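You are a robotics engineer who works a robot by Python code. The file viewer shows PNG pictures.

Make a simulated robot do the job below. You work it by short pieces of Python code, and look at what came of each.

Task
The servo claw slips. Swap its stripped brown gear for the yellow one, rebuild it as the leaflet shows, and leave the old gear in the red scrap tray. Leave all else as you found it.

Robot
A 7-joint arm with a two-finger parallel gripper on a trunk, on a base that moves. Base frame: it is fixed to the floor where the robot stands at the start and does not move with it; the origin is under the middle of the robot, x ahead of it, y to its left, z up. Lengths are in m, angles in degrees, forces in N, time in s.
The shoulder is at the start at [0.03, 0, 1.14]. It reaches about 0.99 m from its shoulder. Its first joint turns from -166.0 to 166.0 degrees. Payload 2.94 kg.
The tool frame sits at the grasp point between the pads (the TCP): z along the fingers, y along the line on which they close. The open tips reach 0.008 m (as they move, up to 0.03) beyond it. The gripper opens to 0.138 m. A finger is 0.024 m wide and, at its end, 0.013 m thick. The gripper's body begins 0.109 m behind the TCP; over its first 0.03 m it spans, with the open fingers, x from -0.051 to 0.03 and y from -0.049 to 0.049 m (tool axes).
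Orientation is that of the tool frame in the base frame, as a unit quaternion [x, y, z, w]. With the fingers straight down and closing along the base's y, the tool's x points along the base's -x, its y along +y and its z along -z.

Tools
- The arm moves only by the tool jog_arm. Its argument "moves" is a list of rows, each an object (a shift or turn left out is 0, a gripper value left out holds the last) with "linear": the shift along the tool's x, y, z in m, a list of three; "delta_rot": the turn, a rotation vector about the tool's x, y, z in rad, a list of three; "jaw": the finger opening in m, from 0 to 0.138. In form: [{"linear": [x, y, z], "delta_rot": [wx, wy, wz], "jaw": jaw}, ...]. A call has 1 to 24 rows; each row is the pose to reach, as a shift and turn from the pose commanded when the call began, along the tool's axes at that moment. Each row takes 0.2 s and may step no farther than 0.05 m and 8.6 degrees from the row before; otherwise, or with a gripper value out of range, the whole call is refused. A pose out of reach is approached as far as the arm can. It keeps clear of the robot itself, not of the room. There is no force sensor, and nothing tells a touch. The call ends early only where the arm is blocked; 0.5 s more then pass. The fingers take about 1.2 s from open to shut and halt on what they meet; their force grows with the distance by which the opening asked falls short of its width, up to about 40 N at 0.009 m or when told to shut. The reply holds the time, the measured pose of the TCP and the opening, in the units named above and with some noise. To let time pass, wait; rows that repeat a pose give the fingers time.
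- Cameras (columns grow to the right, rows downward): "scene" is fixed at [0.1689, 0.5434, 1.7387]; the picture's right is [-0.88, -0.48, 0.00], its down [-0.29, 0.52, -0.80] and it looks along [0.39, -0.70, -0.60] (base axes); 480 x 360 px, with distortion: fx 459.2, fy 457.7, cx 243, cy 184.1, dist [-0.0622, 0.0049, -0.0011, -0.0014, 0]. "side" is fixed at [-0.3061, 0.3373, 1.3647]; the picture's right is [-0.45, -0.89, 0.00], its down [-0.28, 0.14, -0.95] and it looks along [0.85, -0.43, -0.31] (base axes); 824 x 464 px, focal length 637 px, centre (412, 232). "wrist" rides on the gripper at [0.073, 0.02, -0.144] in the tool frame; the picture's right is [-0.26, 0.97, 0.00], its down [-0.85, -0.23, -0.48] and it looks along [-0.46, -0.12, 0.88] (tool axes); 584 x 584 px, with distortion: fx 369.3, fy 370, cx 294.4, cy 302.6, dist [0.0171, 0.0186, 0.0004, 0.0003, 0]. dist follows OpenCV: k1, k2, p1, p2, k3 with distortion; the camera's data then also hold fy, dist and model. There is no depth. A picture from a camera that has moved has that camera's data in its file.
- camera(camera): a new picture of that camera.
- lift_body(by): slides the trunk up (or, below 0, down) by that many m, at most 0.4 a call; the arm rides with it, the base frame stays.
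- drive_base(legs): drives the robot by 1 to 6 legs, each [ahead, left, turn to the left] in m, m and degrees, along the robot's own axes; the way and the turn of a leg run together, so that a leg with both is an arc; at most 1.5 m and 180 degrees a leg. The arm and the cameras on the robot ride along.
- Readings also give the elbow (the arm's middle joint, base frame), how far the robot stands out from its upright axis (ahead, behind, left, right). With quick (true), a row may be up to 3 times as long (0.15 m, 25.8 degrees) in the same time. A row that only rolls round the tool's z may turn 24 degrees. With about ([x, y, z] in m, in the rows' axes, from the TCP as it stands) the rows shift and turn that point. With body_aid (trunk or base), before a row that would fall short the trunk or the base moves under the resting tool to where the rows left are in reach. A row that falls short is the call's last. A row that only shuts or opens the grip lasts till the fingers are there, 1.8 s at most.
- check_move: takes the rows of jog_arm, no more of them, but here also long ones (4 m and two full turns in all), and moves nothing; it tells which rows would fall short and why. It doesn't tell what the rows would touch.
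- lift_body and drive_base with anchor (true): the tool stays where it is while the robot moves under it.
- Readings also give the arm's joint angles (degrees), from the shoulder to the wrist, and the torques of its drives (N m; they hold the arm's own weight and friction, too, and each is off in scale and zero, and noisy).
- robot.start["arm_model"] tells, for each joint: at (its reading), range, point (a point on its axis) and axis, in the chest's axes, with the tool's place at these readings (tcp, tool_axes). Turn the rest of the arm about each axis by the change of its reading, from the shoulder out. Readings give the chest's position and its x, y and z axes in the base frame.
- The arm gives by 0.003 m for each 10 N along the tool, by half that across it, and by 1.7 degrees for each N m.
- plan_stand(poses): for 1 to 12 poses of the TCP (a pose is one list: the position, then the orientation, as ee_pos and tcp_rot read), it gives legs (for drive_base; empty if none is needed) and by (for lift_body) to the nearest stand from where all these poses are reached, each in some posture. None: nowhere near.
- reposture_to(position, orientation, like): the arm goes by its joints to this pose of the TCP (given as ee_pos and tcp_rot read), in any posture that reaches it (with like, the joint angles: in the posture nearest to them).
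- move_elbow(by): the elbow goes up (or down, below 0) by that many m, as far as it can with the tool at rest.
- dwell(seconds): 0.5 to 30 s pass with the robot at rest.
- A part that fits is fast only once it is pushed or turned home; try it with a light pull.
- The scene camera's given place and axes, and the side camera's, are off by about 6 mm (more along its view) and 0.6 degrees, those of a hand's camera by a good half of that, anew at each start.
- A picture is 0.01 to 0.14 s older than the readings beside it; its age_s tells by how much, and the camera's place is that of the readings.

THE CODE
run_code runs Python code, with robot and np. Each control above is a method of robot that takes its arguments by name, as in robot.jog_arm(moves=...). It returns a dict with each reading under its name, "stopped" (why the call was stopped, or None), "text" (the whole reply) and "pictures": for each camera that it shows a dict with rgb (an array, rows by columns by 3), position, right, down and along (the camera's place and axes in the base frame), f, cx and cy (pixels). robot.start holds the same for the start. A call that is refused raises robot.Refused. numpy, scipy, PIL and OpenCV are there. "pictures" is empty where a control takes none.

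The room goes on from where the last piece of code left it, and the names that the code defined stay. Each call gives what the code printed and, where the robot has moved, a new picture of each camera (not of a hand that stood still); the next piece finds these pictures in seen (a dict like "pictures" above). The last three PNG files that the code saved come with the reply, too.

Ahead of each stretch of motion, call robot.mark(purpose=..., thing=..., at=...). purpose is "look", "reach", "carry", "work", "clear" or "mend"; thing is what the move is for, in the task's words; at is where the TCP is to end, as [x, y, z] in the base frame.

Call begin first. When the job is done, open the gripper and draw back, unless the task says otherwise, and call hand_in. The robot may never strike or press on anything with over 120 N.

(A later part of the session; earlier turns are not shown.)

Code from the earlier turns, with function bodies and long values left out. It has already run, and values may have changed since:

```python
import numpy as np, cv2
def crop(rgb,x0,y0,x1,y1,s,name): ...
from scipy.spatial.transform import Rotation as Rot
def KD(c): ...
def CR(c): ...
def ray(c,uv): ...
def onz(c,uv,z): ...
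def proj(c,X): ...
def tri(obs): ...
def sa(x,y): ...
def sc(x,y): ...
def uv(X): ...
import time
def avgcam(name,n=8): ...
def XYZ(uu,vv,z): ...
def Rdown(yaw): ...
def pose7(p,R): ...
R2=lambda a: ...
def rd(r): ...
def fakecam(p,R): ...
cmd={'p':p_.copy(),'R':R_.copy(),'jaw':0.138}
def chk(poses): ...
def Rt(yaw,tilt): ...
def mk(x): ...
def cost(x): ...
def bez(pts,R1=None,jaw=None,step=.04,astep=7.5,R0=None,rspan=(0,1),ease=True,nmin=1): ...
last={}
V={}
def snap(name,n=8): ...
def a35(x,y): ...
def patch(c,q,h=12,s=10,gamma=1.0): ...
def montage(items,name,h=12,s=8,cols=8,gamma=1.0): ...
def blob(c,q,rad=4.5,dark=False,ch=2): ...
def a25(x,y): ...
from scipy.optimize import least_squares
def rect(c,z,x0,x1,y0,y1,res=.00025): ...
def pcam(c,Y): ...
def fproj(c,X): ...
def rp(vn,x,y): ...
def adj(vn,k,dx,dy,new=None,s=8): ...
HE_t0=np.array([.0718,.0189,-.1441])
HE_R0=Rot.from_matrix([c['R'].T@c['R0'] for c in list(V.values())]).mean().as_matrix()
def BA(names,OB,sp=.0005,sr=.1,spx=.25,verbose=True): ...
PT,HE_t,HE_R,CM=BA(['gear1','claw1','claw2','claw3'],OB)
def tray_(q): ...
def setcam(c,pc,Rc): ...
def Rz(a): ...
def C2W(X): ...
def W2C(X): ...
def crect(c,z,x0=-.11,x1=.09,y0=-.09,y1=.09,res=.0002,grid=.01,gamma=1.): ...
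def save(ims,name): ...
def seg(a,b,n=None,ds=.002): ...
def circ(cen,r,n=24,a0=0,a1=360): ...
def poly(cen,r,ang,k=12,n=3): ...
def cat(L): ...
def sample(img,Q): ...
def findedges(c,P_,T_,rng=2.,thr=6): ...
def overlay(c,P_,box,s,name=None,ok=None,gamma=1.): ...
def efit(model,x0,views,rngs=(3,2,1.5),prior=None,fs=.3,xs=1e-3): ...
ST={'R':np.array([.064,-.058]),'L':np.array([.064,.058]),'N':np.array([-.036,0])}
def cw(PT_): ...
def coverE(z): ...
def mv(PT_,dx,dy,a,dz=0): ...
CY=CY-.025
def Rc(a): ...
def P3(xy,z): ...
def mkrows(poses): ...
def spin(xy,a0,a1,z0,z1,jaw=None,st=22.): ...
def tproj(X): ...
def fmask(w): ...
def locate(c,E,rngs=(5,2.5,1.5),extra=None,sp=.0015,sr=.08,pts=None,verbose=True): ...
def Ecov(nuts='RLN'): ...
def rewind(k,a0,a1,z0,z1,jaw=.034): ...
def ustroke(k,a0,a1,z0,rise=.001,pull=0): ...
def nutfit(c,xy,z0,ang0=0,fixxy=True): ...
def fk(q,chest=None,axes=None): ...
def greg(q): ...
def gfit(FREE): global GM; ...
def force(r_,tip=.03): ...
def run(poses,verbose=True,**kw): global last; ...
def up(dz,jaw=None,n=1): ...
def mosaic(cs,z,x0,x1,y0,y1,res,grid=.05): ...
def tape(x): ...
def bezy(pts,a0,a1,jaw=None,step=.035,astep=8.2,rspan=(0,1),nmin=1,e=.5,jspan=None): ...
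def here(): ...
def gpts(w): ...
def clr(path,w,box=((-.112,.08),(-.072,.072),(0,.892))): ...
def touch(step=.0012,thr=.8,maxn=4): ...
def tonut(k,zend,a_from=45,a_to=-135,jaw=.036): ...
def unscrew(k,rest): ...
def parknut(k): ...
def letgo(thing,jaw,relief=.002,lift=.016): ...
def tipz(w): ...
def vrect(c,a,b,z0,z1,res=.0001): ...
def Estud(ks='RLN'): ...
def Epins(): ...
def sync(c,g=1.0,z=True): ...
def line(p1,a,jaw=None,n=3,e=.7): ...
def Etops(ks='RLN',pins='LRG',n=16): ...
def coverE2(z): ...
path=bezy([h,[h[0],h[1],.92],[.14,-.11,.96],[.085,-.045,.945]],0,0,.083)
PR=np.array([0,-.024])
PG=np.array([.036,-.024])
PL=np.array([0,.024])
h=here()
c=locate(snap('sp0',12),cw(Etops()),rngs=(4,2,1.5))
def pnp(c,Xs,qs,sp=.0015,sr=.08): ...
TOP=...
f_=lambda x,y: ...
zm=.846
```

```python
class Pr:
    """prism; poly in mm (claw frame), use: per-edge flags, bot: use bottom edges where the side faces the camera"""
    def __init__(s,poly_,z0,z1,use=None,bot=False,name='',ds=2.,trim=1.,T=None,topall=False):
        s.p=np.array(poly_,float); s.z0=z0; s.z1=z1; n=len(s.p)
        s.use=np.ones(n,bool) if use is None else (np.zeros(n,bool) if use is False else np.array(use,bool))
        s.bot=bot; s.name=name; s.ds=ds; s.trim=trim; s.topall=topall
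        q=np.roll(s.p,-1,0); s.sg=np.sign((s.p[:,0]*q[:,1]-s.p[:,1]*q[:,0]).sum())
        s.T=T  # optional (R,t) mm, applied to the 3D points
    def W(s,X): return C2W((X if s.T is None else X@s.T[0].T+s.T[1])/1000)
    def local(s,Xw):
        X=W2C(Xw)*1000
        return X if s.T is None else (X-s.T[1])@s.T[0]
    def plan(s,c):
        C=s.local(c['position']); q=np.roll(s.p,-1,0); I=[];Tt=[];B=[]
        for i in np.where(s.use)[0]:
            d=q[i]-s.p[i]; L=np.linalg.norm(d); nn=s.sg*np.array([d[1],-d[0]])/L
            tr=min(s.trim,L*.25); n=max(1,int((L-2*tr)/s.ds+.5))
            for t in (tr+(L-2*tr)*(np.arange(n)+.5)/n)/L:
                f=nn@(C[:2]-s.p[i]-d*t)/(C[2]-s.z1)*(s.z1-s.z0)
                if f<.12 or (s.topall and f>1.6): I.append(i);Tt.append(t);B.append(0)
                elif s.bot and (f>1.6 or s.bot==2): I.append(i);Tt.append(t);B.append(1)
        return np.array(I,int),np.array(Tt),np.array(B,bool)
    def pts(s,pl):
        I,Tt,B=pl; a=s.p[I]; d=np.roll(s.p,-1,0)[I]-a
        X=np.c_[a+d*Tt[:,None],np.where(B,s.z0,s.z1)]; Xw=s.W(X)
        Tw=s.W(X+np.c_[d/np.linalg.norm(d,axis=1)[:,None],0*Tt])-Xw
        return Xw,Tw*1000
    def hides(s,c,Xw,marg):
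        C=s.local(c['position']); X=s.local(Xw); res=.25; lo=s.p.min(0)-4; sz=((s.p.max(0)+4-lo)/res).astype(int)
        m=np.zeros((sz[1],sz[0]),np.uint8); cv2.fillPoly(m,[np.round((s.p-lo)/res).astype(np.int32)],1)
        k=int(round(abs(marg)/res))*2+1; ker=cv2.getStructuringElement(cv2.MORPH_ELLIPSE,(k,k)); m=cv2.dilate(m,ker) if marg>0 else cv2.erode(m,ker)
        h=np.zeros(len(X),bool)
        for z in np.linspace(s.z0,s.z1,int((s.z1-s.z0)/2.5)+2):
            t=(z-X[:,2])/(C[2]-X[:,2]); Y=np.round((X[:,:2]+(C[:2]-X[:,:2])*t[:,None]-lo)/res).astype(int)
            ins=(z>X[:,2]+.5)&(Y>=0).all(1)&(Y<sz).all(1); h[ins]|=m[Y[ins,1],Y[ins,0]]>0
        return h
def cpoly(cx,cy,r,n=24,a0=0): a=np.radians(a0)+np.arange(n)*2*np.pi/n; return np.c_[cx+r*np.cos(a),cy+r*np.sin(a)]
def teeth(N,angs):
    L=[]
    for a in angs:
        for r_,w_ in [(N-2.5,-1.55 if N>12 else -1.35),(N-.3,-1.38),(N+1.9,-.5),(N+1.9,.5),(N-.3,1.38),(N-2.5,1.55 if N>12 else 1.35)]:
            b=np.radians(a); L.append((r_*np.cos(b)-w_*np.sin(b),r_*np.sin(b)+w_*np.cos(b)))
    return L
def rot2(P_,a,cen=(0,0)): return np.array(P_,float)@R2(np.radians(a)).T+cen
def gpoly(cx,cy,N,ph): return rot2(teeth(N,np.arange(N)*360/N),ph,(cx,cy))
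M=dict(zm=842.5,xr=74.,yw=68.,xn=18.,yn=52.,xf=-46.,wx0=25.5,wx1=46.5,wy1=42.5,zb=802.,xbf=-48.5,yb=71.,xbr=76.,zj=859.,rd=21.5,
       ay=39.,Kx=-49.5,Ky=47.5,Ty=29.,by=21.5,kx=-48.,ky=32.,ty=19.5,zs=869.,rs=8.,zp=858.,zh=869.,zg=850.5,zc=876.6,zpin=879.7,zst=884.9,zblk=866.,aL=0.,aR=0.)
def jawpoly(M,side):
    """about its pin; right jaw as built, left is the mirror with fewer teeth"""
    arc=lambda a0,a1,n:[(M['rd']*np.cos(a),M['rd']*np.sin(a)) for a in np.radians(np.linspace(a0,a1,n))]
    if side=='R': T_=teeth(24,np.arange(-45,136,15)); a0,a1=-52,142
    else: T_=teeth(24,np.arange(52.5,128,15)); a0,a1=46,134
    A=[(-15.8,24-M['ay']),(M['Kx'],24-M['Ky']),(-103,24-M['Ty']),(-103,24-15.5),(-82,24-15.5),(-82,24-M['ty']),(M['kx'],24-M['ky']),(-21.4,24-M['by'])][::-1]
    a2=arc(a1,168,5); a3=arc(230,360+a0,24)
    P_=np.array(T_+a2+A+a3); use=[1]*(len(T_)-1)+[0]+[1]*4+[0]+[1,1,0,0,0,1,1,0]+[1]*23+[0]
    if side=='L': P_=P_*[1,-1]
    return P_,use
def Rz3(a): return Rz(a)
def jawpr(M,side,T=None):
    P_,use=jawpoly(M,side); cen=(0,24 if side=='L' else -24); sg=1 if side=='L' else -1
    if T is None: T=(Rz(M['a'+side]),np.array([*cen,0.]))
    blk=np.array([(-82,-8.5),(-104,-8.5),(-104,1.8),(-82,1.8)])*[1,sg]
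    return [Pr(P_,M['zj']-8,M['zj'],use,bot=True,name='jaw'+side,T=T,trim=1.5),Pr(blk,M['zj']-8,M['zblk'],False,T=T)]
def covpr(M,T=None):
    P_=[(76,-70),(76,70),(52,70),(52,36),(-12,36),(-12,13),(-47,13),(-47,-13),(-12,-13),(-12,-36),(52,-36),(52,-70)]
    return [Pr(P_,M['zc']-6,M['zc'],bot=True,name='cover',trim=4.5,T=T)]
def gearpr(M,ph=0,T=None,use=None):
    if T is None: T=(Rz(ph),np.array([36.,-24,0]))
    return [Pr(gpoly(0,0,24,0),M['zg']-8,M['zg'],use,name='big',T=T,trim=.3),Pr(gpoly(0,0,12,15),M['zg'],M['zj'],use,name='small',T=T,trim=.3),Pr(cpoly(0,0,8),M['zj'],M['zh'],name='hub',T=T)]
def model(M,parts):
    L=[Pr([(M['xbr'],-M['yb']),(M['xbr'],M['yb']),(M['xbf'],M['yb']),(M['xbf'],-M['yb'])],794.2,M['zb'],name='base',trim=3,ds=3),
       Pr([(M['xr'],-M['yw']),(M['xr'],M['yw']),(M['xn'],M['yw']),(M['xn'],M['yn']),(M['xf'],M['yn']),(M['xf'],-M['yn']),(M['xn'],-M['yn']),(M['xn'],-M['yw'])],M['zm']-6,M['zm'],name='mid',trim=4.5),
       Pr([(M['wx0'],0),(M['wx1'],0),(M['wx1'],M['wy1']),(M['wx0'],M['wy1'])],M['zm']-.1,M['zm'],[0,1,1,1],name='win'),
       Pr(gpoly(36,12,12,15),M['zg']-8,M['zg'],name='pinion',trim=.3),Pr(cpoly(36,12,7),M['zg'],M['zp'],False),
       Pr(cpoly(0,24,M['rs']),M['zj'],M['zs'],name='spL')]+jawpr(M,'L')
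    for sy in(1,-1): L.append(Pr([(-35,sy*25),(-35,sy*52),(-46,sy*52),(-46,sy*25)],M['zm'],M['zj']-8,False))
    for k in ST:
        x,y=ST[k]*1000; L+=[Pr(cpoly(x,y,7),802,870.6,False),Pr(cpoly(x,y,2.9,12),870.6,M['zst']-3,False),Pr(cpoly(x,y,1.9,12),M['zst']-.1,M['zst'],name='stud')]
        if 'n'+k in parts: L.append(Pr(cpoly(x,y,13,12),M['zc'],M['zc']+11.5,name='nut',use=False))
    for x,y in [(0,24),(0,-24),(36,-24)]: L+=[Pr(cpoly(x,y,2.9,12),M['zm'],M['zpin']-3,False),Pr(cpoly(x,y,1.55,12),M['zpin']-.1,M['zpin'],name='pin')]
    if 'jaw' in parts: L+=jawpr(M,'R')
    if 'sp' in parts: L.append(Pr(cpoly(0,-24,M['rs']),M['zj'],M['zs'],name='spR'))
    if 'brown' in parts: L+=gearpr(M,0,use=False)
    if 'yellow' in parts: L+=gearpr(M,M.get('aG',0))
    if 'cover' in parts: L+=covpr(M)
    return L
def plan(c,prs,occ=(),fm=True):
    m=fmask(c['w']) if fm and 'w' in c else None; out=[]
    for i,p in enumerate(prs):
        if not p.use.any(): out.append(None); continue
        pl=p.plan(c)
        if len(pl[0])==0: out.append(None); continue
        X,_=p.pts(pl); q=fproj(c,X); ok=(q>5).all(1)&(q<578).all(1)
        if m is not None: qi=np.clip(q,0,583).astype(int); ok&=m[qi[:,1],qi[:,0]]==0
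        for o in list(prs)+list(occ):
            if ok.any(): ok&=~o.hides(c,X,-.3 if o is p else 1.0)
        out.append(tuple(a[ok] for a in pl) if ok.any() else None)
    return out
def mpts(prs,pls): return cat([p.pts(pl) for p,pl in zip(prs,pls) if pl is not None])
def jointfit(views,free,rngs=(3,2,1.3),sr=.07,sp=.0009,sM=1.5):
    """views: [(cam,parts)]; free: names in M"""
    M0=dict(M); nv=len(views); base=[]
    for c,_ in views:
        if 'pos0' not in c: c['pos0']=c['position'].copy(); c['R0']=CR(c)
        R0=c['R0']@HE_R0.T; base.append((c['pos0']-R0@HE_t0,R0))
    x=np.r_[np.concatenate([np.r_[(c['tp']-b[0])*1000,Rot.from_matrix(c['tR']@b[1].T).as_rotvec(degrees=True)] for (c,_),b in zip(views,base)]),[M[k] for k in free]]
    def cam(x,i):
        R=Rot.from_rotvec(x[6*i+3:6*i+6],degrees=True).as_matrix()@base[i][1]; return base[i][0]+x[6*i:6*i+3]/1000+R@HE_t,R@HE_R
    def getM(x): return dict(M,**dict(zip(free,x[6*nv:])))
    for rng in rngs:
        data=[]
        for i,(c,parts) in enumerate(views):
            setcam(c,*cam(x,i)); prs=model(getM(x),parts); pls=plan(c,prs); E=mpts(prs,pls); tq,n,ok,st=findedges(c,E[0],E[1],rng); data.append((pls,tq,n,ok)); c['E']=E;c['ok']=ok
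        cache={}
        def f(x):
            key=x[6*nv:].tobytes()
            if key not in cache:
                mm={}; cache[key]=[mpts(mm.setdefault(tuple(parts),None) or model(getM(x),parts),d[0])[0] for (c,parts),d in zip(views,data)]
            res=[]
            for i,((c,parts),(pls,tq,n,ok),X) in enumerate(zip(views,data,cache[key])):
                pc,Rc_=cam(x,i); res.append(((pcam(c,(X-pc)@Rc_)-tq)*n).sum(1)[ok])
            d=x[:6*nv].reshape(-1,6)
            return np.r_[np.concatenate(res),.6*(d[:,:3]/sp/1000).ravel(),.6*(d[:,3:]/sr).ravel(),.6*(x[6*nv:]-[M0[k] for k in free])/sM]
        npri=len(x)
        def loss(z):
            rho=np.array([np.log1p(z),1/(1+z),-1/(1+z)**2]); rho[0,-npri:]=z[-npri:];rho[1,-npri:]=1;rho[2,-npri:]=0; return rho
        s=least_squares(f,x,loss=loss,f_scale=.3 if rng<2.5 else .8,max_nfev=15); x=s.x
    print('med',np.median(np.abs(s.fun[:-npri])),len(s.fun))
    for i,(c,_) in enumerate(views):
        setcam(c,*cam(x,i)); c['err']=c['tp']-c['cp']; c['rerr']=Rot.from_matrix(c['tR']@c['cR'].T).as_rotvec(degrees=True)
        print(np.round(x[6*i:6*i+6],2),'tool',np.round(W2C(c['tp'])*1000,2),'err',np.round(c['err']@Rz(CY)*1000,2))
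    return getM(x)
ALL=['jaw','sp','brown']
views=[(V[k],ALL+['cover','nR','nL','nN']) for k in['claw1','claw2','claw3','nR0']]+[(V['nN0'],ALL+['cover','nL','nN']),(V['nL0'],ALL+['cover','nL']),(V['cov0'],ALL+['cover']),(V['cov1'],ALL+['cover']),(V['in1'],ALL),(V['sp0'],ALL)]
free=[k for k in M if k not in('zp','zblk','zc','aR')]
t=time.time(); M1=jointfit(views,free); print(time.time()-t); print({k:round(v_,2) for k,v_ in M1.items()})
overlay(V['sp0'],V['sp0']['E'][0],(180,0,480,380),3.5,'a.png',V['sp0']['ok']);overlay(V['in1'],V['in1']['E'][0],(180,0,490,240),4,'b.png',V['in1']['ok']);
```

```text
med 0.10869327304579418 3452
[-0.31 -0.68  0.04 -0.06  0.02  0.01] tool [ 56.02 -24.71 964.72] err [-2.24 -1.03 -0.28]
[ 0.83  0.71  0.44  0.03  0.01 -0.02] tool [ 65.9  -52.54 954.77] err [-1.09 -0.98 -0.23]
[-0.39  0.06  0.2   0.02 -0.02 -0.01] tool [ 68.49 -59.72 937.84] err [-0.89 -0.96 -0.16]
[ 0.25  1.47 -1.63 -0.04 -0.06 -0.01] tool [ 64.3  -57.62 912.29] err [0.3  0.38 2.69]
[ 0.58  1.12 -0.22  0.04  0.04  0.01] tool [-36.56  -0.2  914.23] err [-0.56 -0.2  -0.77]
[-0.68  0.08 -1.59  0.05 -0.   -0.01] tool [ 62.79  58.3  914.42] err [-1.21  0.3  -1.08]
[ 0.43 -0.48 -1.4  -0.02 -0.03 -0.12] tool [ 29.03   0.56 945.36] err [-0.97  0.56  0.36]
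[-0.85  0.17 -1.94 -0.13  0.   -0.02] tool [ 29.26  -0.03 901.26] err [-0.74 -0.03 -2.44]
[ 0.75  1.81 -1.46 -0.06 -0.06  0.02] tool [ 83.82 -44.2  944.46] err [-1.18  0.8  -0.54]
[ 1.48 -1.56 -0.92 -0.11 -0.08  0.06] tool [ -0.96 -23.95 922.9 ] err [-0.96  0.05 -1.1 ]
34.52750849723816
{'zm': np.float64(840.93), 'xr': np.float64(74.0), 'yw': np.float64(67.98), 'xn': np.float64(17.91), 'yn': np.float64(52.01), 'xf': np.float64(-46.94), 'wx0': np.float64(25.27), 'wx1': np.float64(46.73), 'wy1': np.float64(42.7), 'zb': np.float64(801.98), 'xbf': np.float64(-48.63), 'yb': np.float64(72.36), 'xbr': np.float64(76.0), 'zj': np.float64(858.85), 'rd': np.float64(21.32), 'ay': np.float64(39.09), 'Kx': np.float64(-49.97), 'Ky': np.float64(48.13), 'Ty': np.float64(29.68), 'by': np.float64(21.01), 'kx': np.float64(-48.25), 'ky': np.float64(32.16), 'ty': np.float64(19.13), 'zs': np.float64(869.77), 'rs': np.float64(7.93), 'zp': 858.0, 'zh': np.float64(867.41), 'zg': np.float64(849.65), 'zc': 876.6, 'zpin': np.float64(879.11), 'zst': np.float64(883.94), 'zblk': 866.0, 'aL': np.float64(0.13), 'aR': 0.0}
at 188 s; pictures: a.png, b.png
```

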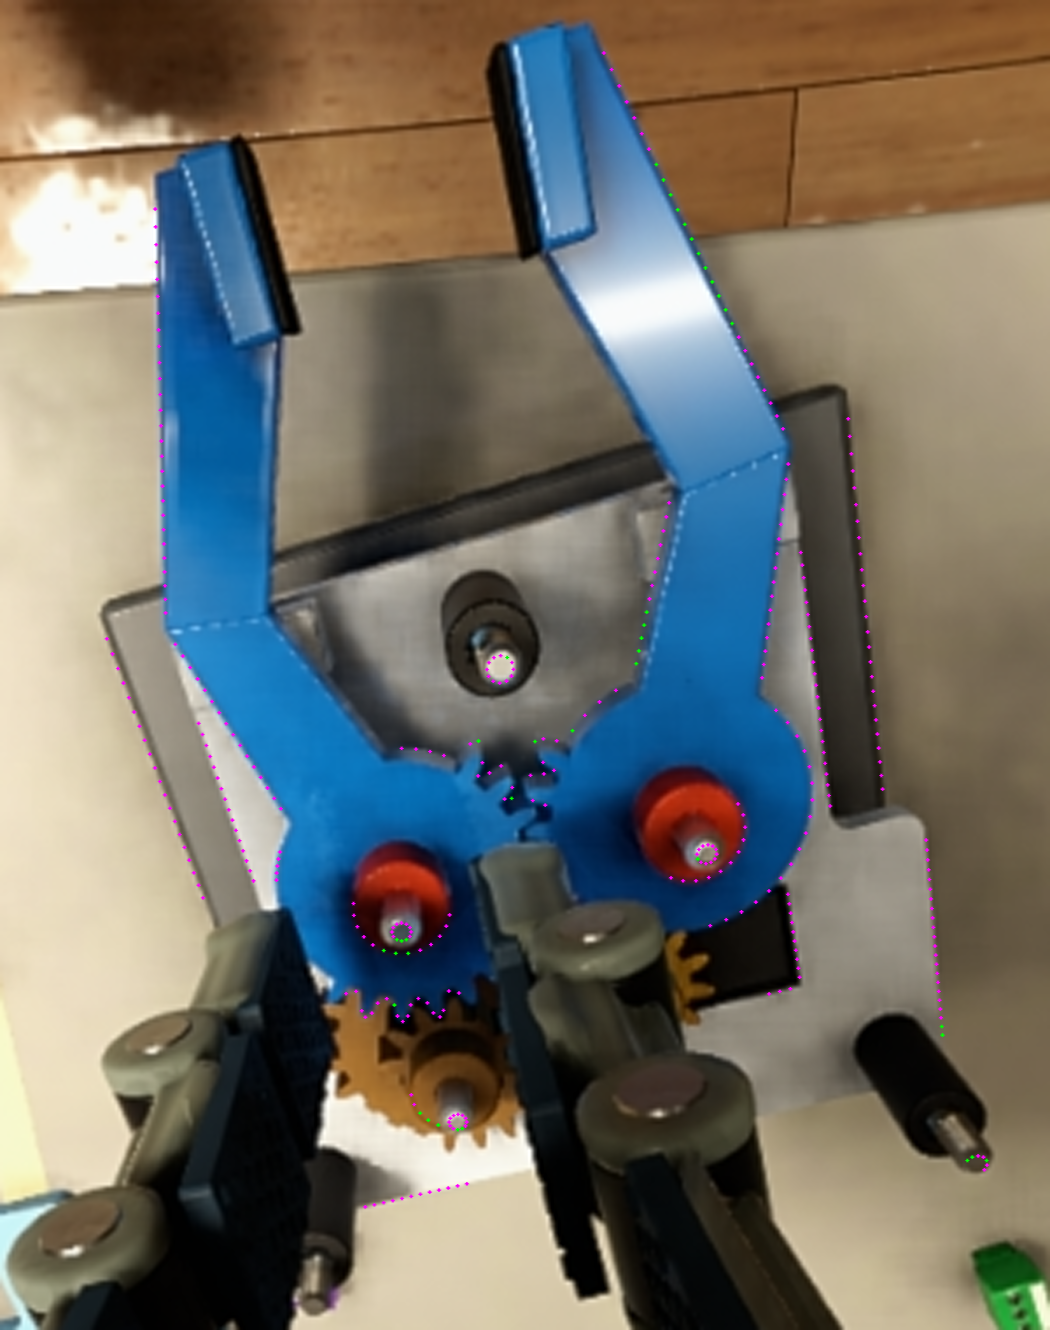

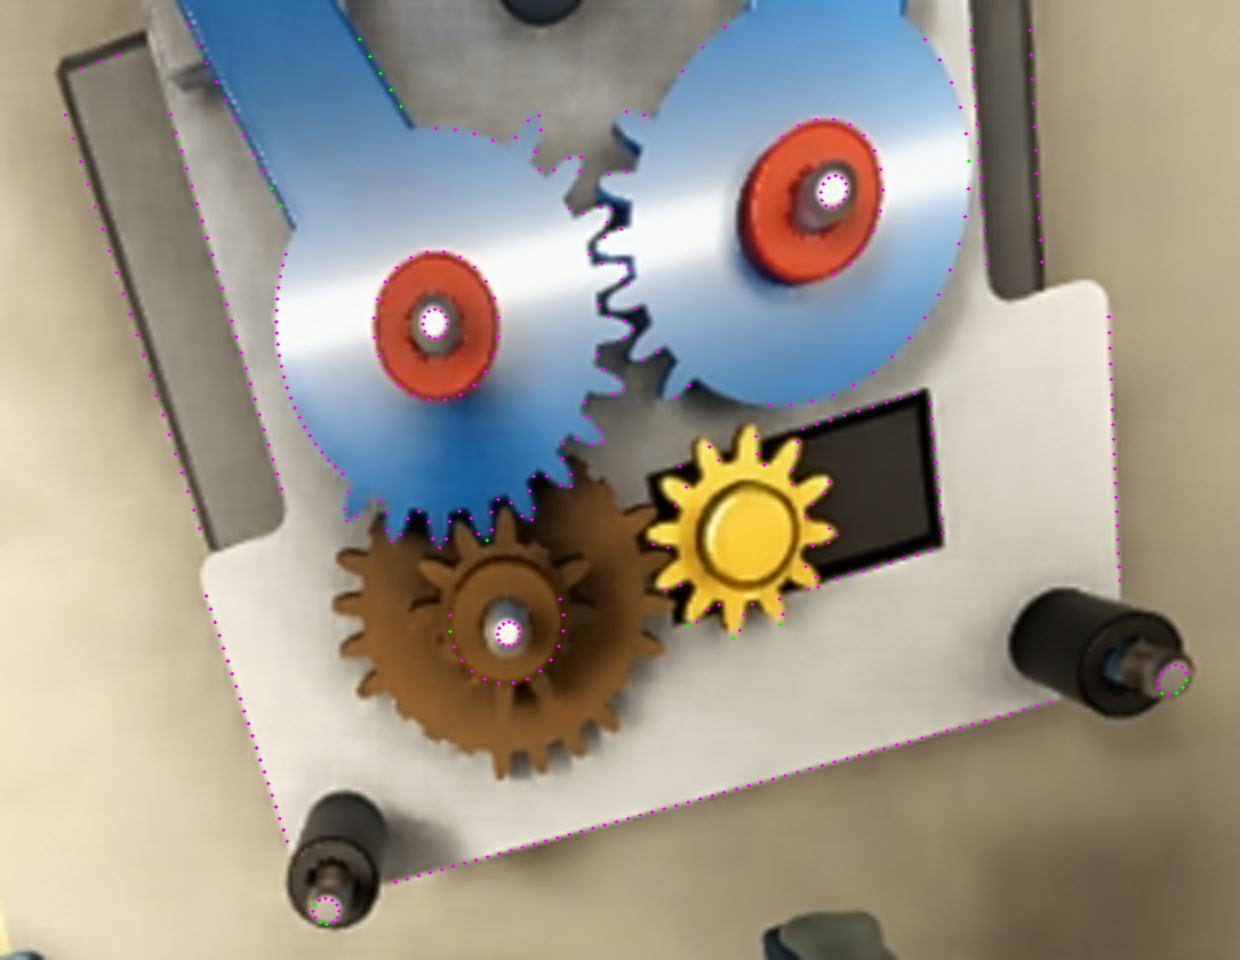

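```python
M.update({k:float(v_) for k,v_ in M1.items()}); M['zh']=868.5; M['aL']=0.
locate.off=np.array([.0002,.0003,-.0009])
def loc(c,parts,occ=(),rngs=(4,2.2,1.3),sp=.0012,sr=.07,verbose=True,skip=(),more=()):
    if 'pos0' not in c: c['pos0']=c['position'].copy(); c['R0']=CR(c)
    R0=c['R0']@HE_R0.T; p0=c['pos0']-R0@HE_t0+locate.off
    def cam(x):
        R=Rot.from_rotvec(x[3:]).as_matrix()@R0; return p0+x[:3]+R@HE_t,R@HE_R
    prs=(model(M,parts) if parts is not None else [])+list(more)
    for p in prs:
        if p.name in skip: p.use[:]=False
    x=np.zeros(6)
    for rng in rngs:
        setcam(c,*cam(x)); E=mpts(prs,plan(c,prs,occ(c) if callable(occ) else occ)); tq,n,ok,st=findedges(c,E[0],E[1],rng)
        def f(x):
            pc,Rc_=cam(x)
            return np.r_[((pcam(c,(E[0][ok]-pc)@Rc_)-tq[ok])*n[ok]).sum(1),x[:3]/sp*.6,x[3:]/np.radians(sr)*.6]
        def loss(z):
            rho=np.array([np.log1p(z),1/(1+z),-1/(1+z)**2]); rho[0,-6:]=z[-6:];rho[1,-6:]=1;rho[2,-6:]=0; return rho
        s=least_squares(f,x,loss=loss,f_scale=.3 if rng<2.5 else .8,x_scale=1e-3); x=s.x
    setcam(c,*cam(x)); c['ok']=ok; c['E']=E
    c['err']=c['tp']-c['cp']; c['rerr']=Rot.from_matrix(c['tR']@c['cR'].T).as_rotvec(degrees=True)
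    if verbose: print('  loc n',ok.sum(),'med',round(float(np.median(np.abs(s.fun[:-6]))),3),'vs reading',np.round(x[:3]*1000,2),np.round(np.degrees(x[3:]),2),'\n  tool',np.round(W2C(c['tp'])*1000,2),'vs cmd',np.round(c['err']@Rz(CY)*1000,2),'rot',np.round(c['rerr']@Rz(CY),2))
    return c
def snap(name,n=8):
    c=avgcam('wrist',n); c['cp']=cmd['p'].copy(); c['cR']=cmd['R'].copy(); c['p'],c['R']=rd(last); c['w']=last['width']; c['q']=last['joint angles']; V[name]=c; return c
c=loc(V['sp0'],ALL); sync(c,.9)
def down(p1,a,jaw=None,first=.011,q=.6):
    """straight, slowing approach"""
    p0=here(); p1=np.array(p1,float); L=np.linalg.norm(p1-p0); rem=[0.]; s=.001
    while rem[-1]+s*1.4<L: rem.append(rem[-1]+s); s=min(s/q*1.25,first)
    return [(C2W(p1+(p0-p1)*d/L),Rc(a),jaw) for d in rem[::-1]]
robot.mark(purpose='reach',thing='right red spacer',at=[float(a) for a in P3(PR,.8968)])
r=run(down([*PR,.8968],0)); c=loc(snap('sp1'),ALL)
if abs(force(r)[0][2])<2.5 and np.abs(c['err']).max()<.0013:
    r=run(up(0,.010)); c=loc(snap('sp2'),ALL)
overlay(c,None,(220,200,380,330),7,'a.png');
```

```text
loc n 338 med 0.175 vs reading [ 1.24 -1.87  0.03] [-0.12 -0.07  0.03] 
  tool [ -1.   -23.94 922.96] vs cmd [-1.    0.06 -1.04] rot [-0.19 -0.4  -0.05]
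#63 t 189.3 cmd [  0.  -24.  896.8] err [ 2.7 -0.1  2.1] rerr [ 0.04 -0.25  0.1 ] w 0.0268 F [-0.2  0.1 -0.3] M [0.01 0.02 0.02] q3,7 16.4 45.4 
  loc n 319 med 0.163 vs reading [ 0.24 -0.76  0.42] [-0.09 -0.04 -0.03] 
  tool [  0.8  -24.26 897.42] vs cmd [ 0.8  -0.26  0.62] rot [-0.23 -0.34  0.03]
#64 t 190.1 cmd [  0.  -24.  896.8] err [ 2.8 -0.2  2.2] rerr [ 0.04 -0.25  0.1 ] w 0.0161 F [-0.   0.3 -0.3] M [-0.01  0.02  0.09] q3,7 16.4 45.4 
  loc n 312 med 0.159 vs reading [ 0.37 -0.59  0.35] [-0.09 -0.05 -0.04] 
  tool [  0.97 -24.27 897.36] vs cmd [ 0.97 -0.27  0.56] rot [-0.23 -0.36  0.02]
at 190 s; pictures: scene, wrist, side, a.png
```

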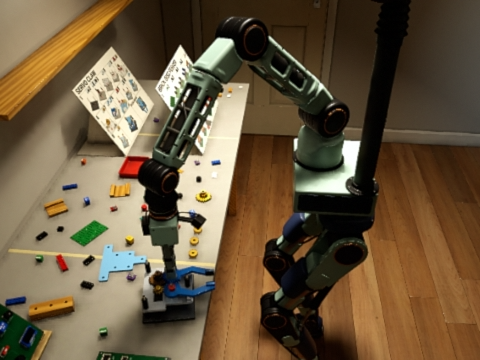

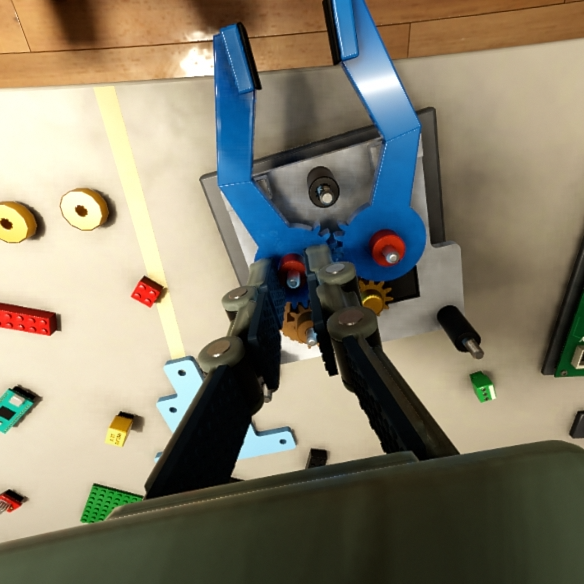

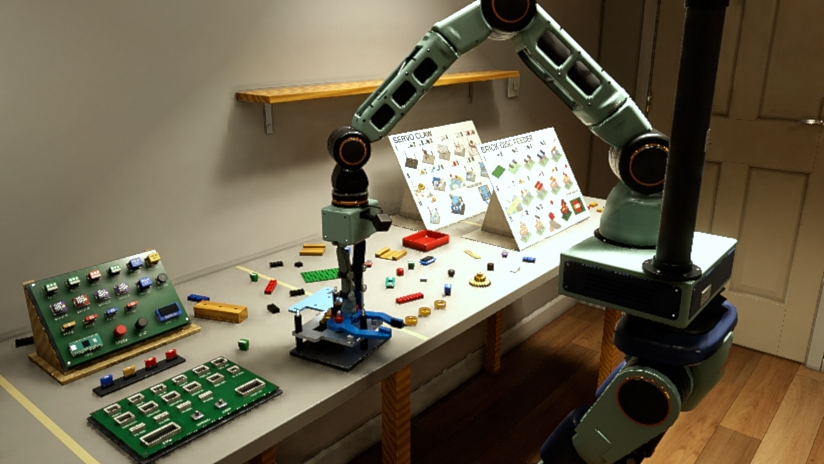

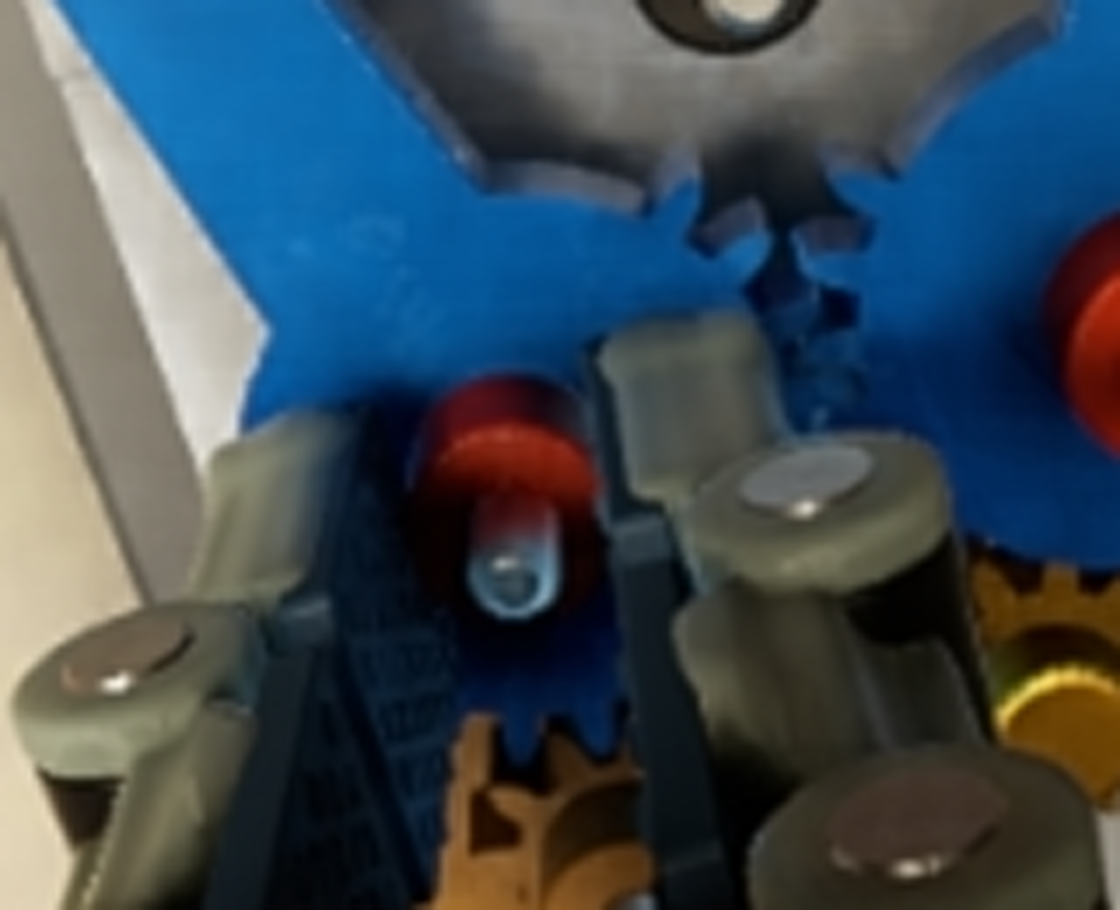

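```python
sync(c,1.)
SS=np.array([.055,-.195])
robot.mark(purpose='carry',thing='right red spacer',at=[float(a) for a in P3(SS,.8328)])
r=run(up(.010,n=3))
assert abs(force(r)[0][2])<5
h=here()+[0,0,.018]
path=up(.018,n=2)+bezy([h,h+[0,0,.03],[*SS,.99],[*SS,.90],[*SS,.87],[*SS,.846]],0,90)+[(P3(SS,z),Rc(90),None) for z in(.839,.8355,.834,.8333)]
print(len(path),clr(path,.016,box=((-.112,.08),(-.072,.072),(0,.885))))
r=run(path)
if force(r)[0][2]<.8: print(touch(.001,thr=.8,maxn=3))
c=snap('sp3'); ZSS=cmd['p'][2]
overlay(c,None,(220,200,380,330),6,'a.png');
```

```text
#65 t 191.0 cmd [  1.  -24.3 907.4] err [ 0.3 -1.4  0.4] rerr [ 0.04 -0.25  0.1 ] w 0.0161 F [ 0.4  0.1 -0.2] M [-0.03 -0.02  0.04] q3,7 16.6 45.0 
17 [  0   3  14  22  28  30  39  58  78  89  98 103  98  93  91  90  90]
#66 t 194.6 cmd [  55.  -195.   833.3] err [ 2.  -0.7 -0.3] rerr [-0.1  -0.05 -0.1 ] w 0.0161 F [-0.4 -0.1  0.5] M [0.02 0.02 0.09] q3,7 31.8 -47.4 
#67 t 195.1 cmd [  55.  -195.   832.3] err [0.7 0.4 0. ] rerr [-0.1  -0.05 -0.1 ] w 0.0161 F [-0.3 -0.1  0.6] M [0.04 0.02 0.08] q3,7 31.7 -47.3 
#68 t 195.6 cmd [  55.  -195.   831.3] err [ 0.3 -0.8  0.3] rerr [-0.15  0.05 -0.25] w 0.0161 F [-0.3  0.1  0.9] M [0.02 0.02 0.06] q3,7 31.6 -47.3 
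True
at 196 s; pictures: scene, wrist, side, a.png
```

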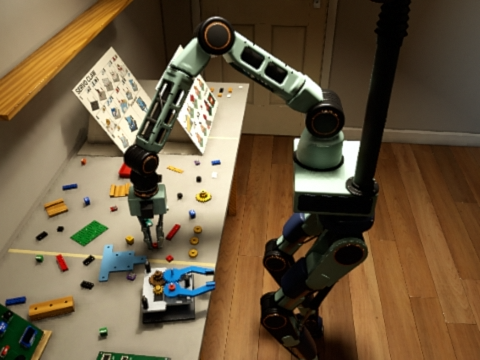

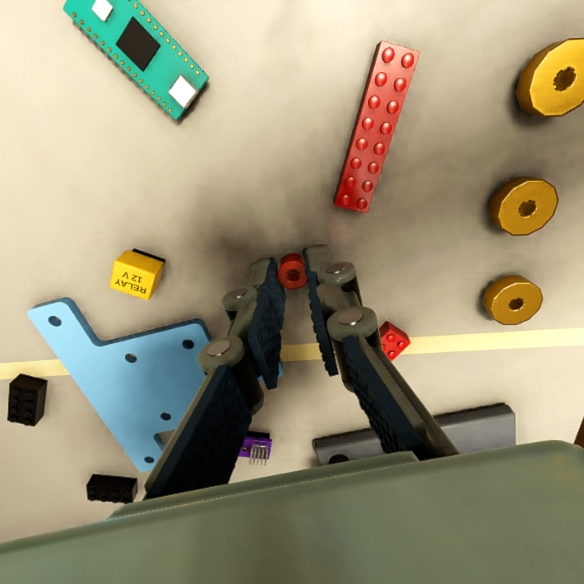

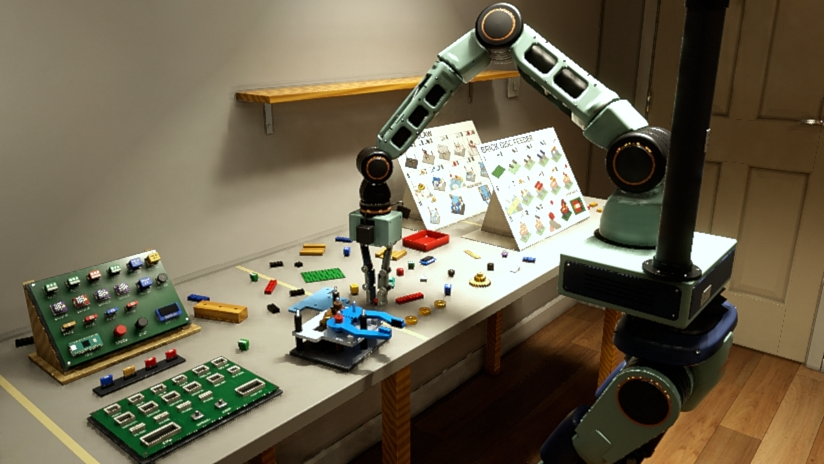

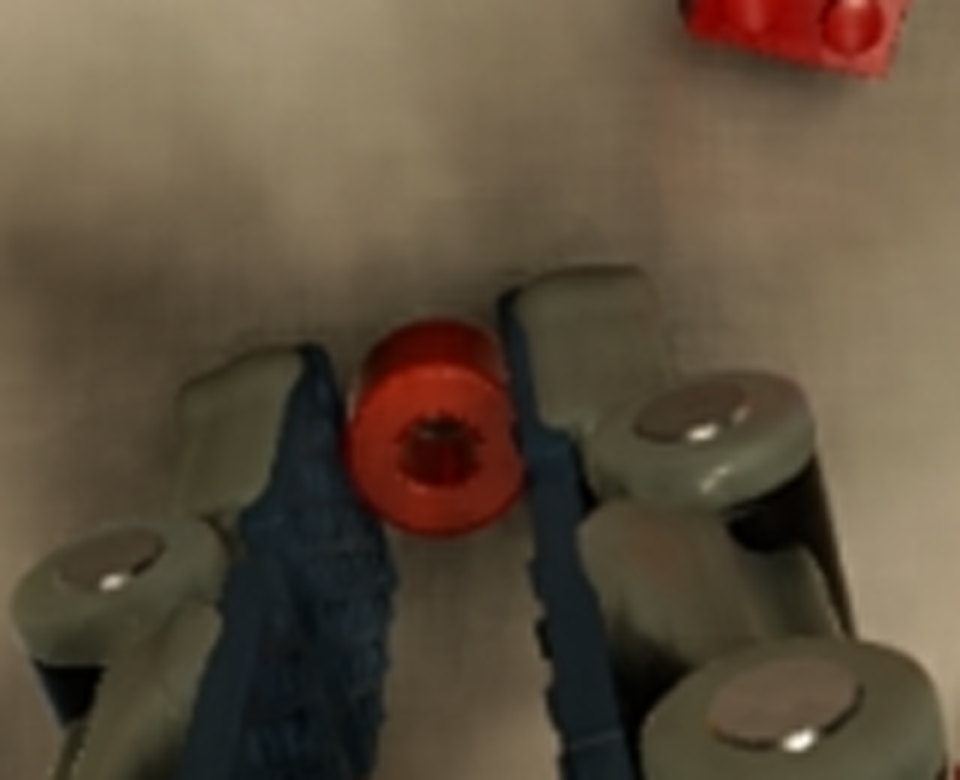

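```python
letgo('right red spacer',.025,0,.016)
GJ=np.array([-.065,-.0343]); h=here()
path=bezy([h,[h[0],h[1],.93],[h[0],h[1],.96],[*GJ,.98],[*GJ,.94],[*GJ,.918]],90,160,.025)+[(P3(GJ,z),Rc(160),None) for z in(.914,.9125,.912)]
print(len(path),clr(path,.025,box=((-.112,.08),(-.072,.072),(0,.884))))
robot.mark(purpose='reach',thing='right blue jaw',at=[float(a) for a in P3(GJ,.888)])
r=run(path); c=loc(snap('j0'),['jaw','brown'])
overlay(c,c['E'][0],(0,0,400,380),3.3,'a.png',c['ok']);
```

```text
#69 t 196.8 cmd [  55.  -195.   847.3] err [-0.9 -0.1 -0.5] rerr [-0.1  -0.05 -0.25] w 0.0248 F [ 0.2  0.1 -0.4] M [ 0.02 -0.03 -0.01] q3,7 32.7 -48.0 
14 [104  99  92  77  57  40  35  32  26  13   0   0   0   0]
#70 t 199.6 cmd [-65.  -34.3 912. ] err [0.5 0.4 0.9] rerr [ 0.1  -0.05  0.26] w 0.0248 F [-0.   0.4  0. ] M [ 0.01 -0.    0.11] q3,7 52.5 -87.2 
  loc n 363 med 0.295 vs reading [ 0.11 -0.85  0.2 ] [-0.01 -0.02  0.03] 
  tool [-63.09 -34.47 911.79] vs cmd [ 1.91 -0.17 -0.21] rot [ 0.06 -0.07  0.32]
at 200 s; pictures: scene, wrist, side, a.png
```

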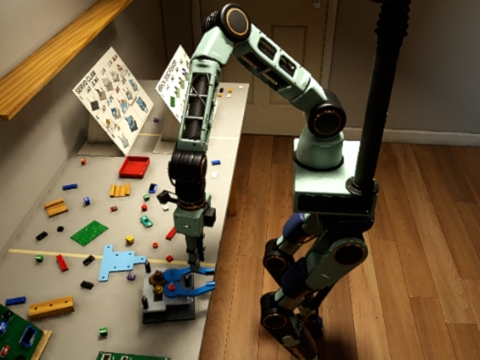

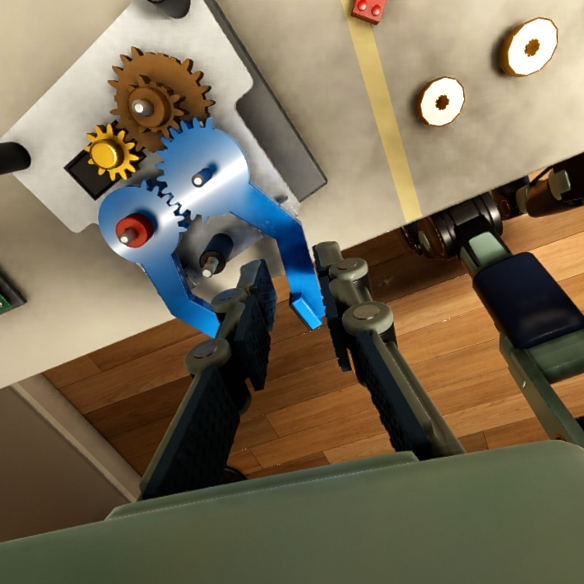

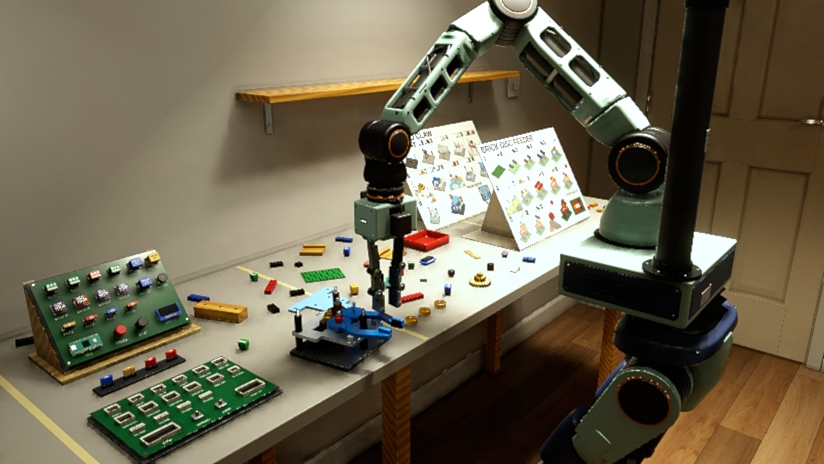

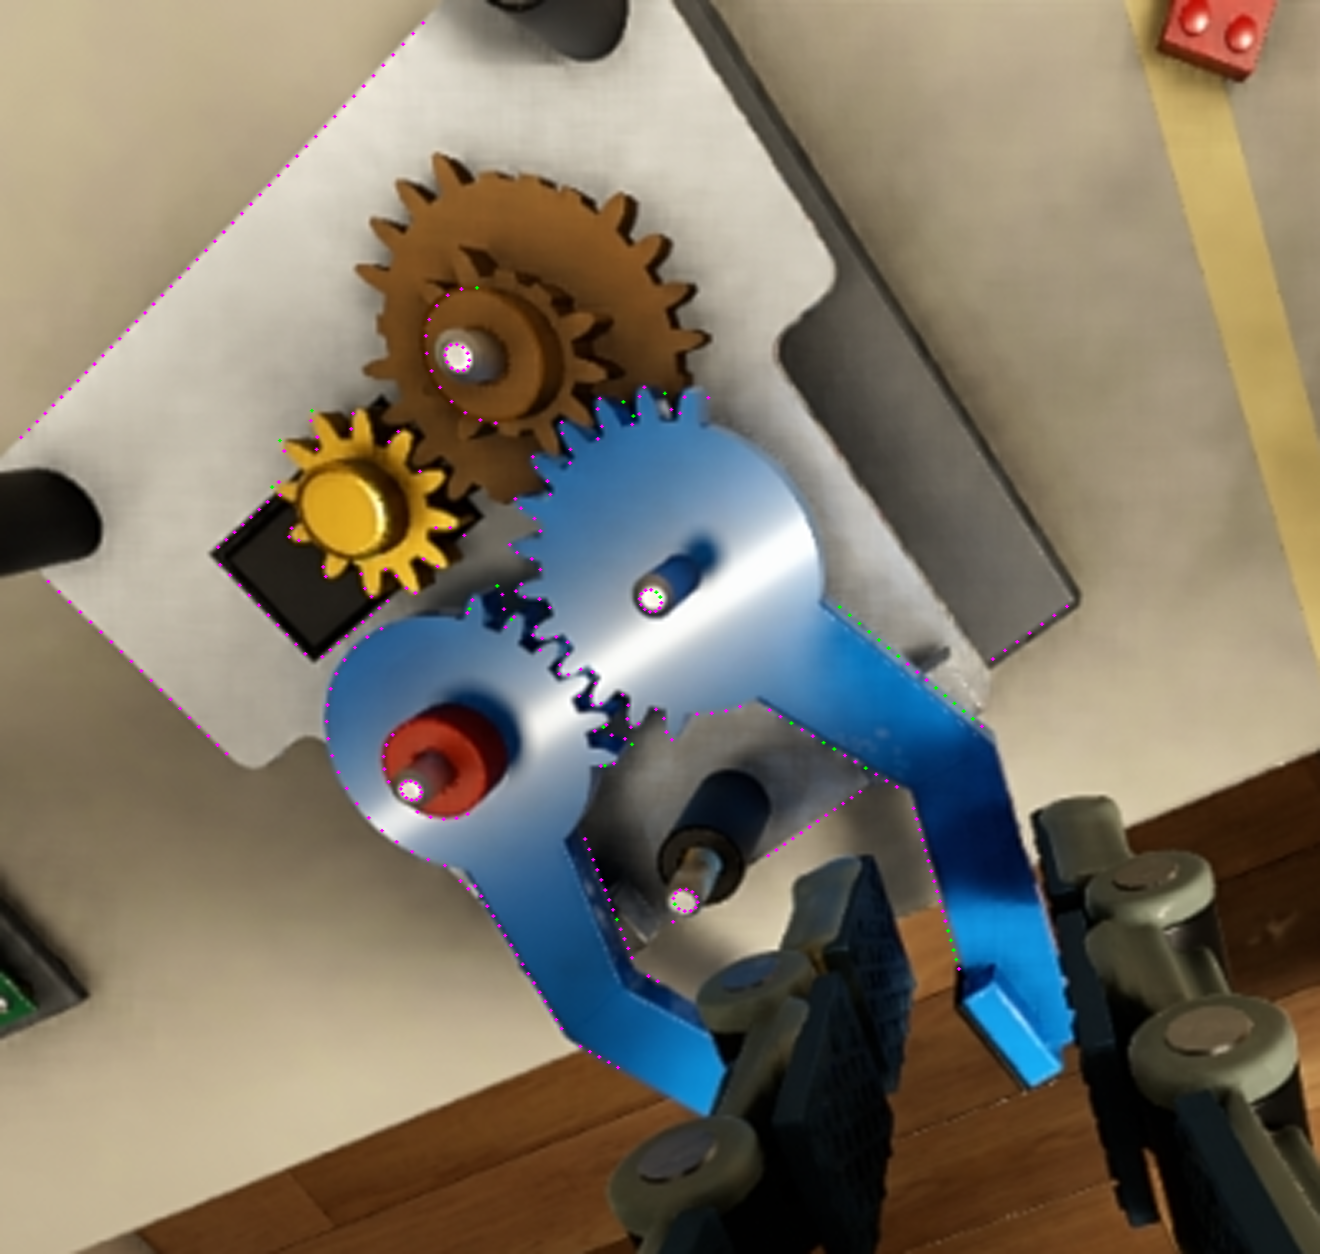

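```python
M['tj']=8.
def jawpr(M,side,T=None):
    P_,use=jawpoly(M,side); cen=(0,24 if side=='L' else -24); sg=1 if side=='L' else -1
    if T is None: T=(Rz(M['a'+side]),np.array([*cen,0.]))
    blk=np.array([(-82,-8.5),(-104,-8.5),(-104,1.8),(-82,1.8)])*[1,sg]
    return [Pr(P_,M['zj']-M['tj'],M['zj'],use,bot=True,name='jaw'+side,T=T,trim=1.5),Pr(blk,M['zj']-8,M['zblk'],False,T=T)]
views=[(V[k],ALL+['cover','nR','nL','nN']) for k in['claw1','claw2','claw3']]+[(V['cov1'],ALL+['cover']),(V['in1'],ALL),(V['sp0'],ALL),(V['sp1'],ALL),(V['j0'],['jaw','brown'])]
free=[k for k in M if k not in('zp','zblk','zc')]
M1=jointfit(views,free,rngs=(2.4,1.5,1.3)); print({k:round(float(v_),2) for k,v_ in M1.items()})
c=V['j0'];overlay(c,c['E'][0],(60,80,340,340),5,'a.png',c['ok']);
```

```text
med 0.1631057550539668 3001
[-0.33 -0.69  0.03 -0.06  0.01  0.01] tool [ 56.   -24.71 964.7 ] err [-2.27 -1.03 -0.3 ]
[ 0.82  0.73  0.43  0.04  0.01 -0.01] tool [ 65.91 -52.52 954.77] err [-1.09 -0.96 -0.23]
[-0.28  0.13  0.21  0.02 -0.02 -0.01] tool [ 68.62 -59.72 937.85] err [-0.76 -0.97 -0.15]
[-0.84  0.18 -1.94 -0.14 -0.01 -0.03] tool [ 29.27  -0.02 901.25] err [-0.73 -0.02 -2.45]
[ 0.75  1.79 -1.41 -0.07 -0.09  0.01] tool [ 83.8  -44.21 944.51] err [-1.2   0.79 -0.49]
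[ 1.5  -1.54 -0.96 -0.11 -0.06  0.05] tool [ -0.93 -23.96 922.86] err [-0.93  0.04 -1.14]
[ 0.5  -0.45 -0.59 -0.09 -0.02 -0.02] tool [  0.85 -24.28 897.31] err [ 0.85 -0.28  0.51]
[ 0.36 -0.71 -0.73  0.01 -0.03  0.01] tool [-63.14 -34.63 911.76] err [ 1.86 -0.33 -0.24]
{'zm': 840.54, 'xr': 74.14, 'yw': 68.08, 'xn': 17.87, 'yn': 52.09, 'xf': -46.91, 'wx0': 25.34, 'wx1': 46.86, 'wy1': 42.79, 'zb': 802.32, 'xbf': -48.53, 'yb': 72.26, 'xbr': 76.0, 'zj': 858.78, 'rd': 21.35, 'ay': 39.15, 'Kx': -49.96, 'Ky': 48.19, 'Ty': 29.75, 'by': 21.05, 'kx': -48.18, 'ky': 32.26, 'ty': 19.16, 'zs': 869.76, 'rs': 7.95, 'zp': 858.0, 'zh': 867.65, 'zg': 848.96, 'zc': 876.6, 'zpin': 878.66, 'zst': 884.28, 'zblk': 866.0, 'aL': 0.18, 'aR': -0.05, 'tj': 7.94}
at 200 s; pictures: a.png
```

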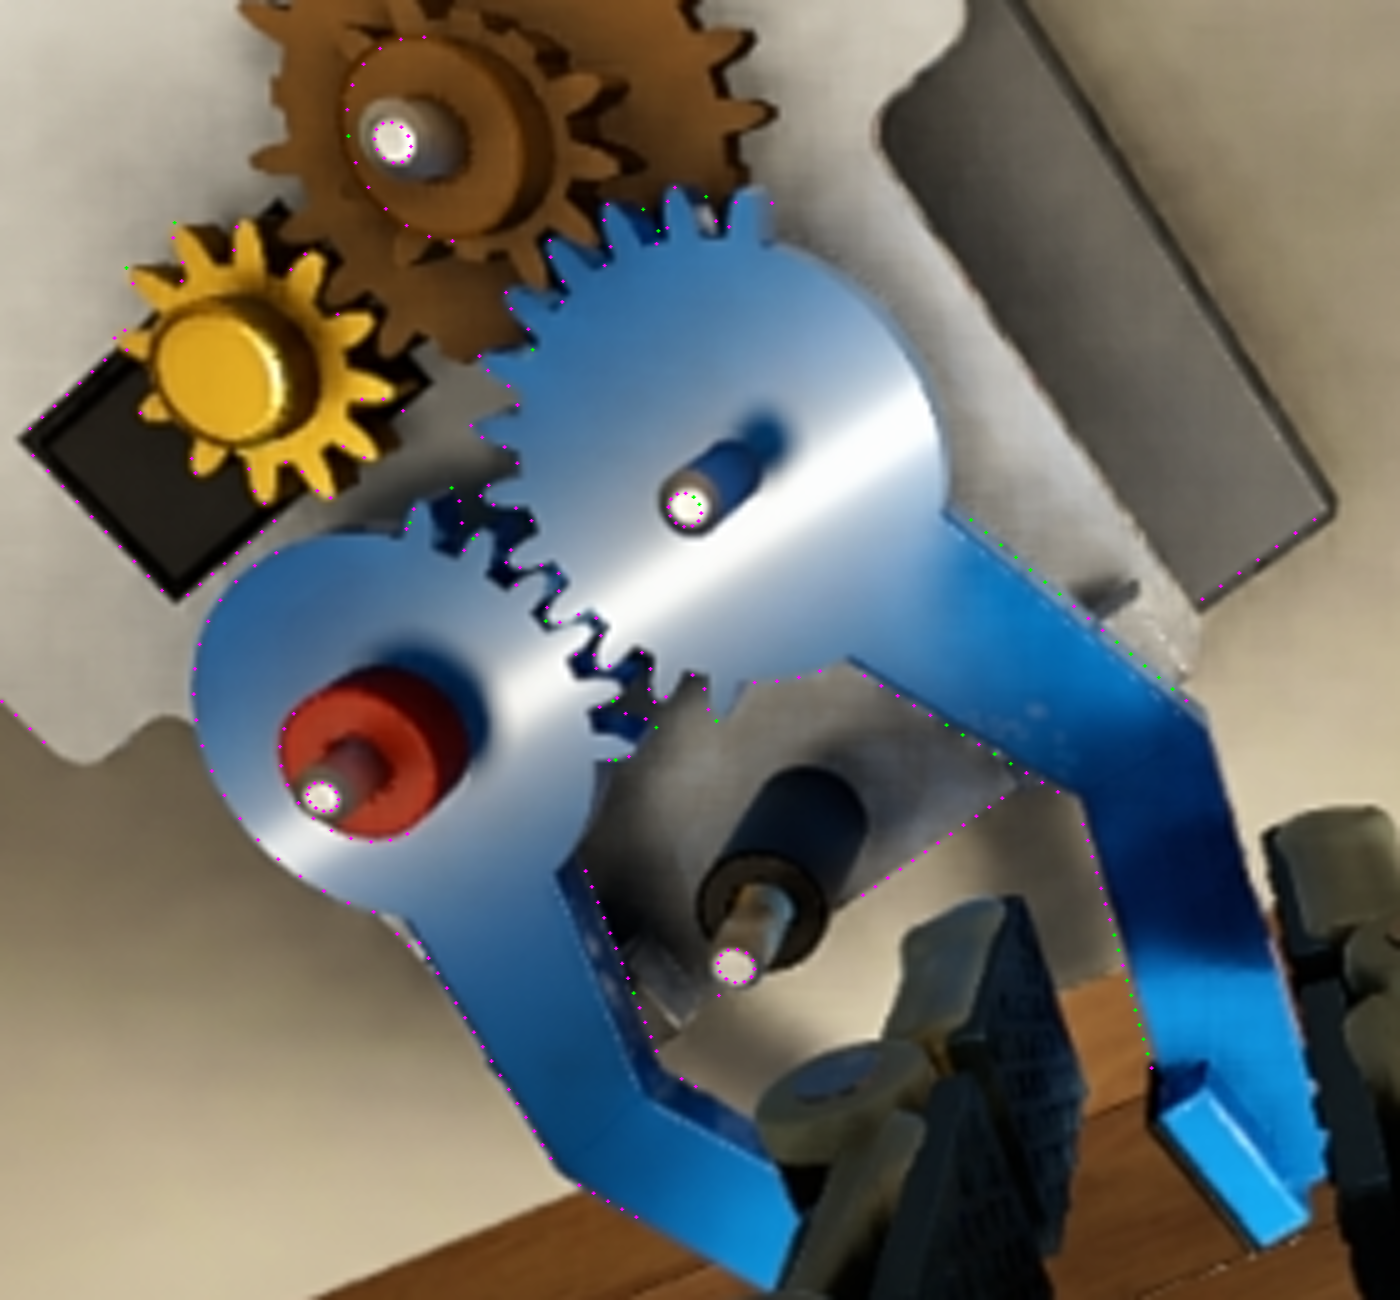

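```python
M.update({k:float(v_) for k,v_ in M1.items()}); M['aL']=0.; M['aR']=0.
sync(V['j0'],.9)
r=run(down([*GJ,.8882],160)); c=loc(snap('j1'),['jaw','brown'])
if abs(force(r)[0][2])<2.5 and np.abs(c['err']).max()<.0012:
    r=run(up(0,.006)); c=loc(snap('j2'),['jaw','brown'])
overlay(c,c['E'][0],(60,60,360,340),4.5,'a.png',c['ok']);
```

```text
#71 t 200.9 cmd [-65.  -34.3 888.2] err [-1.7  0.3  0. ] rerr [0.   0.   0.14] w 0.0248 F [-0.4  0.1  0.9] M [-0.05 -0.02  0.  ] q3,7 50.0 -85.3 
  loc n 317 med 0.222 vs reading [-0.09  1.61  0.01] [-0.01 -0.1   0.05] 
  tool [-65.01 -34.85 888.19] vs cmd [-0.01 -0.55 -0.01] rot [ 0.12 -0.03  0.21]
#72 t 201.7 cmd [-65.  -34.3 888.2] err [-1.7  0.3  0. ] rerr [0.   0.   0.14] w 0.0165 F [-0.1  0.1  0.4] M [-0.   -0.03 -0.  ] q3,7 50.0 -85.3 
  loc n 328 med 0.262 vs reading [-0.07  1.67 -0.07] [-0.02 -0.14  0.03] 
  tool [-64.95 -34.96 888.01] vs cmd [ 0.05 -0.66 -0.19] rot [ 0.09 -0.05  0.19]
at 202 s; pictures: scene, wrist, side, a.png
```

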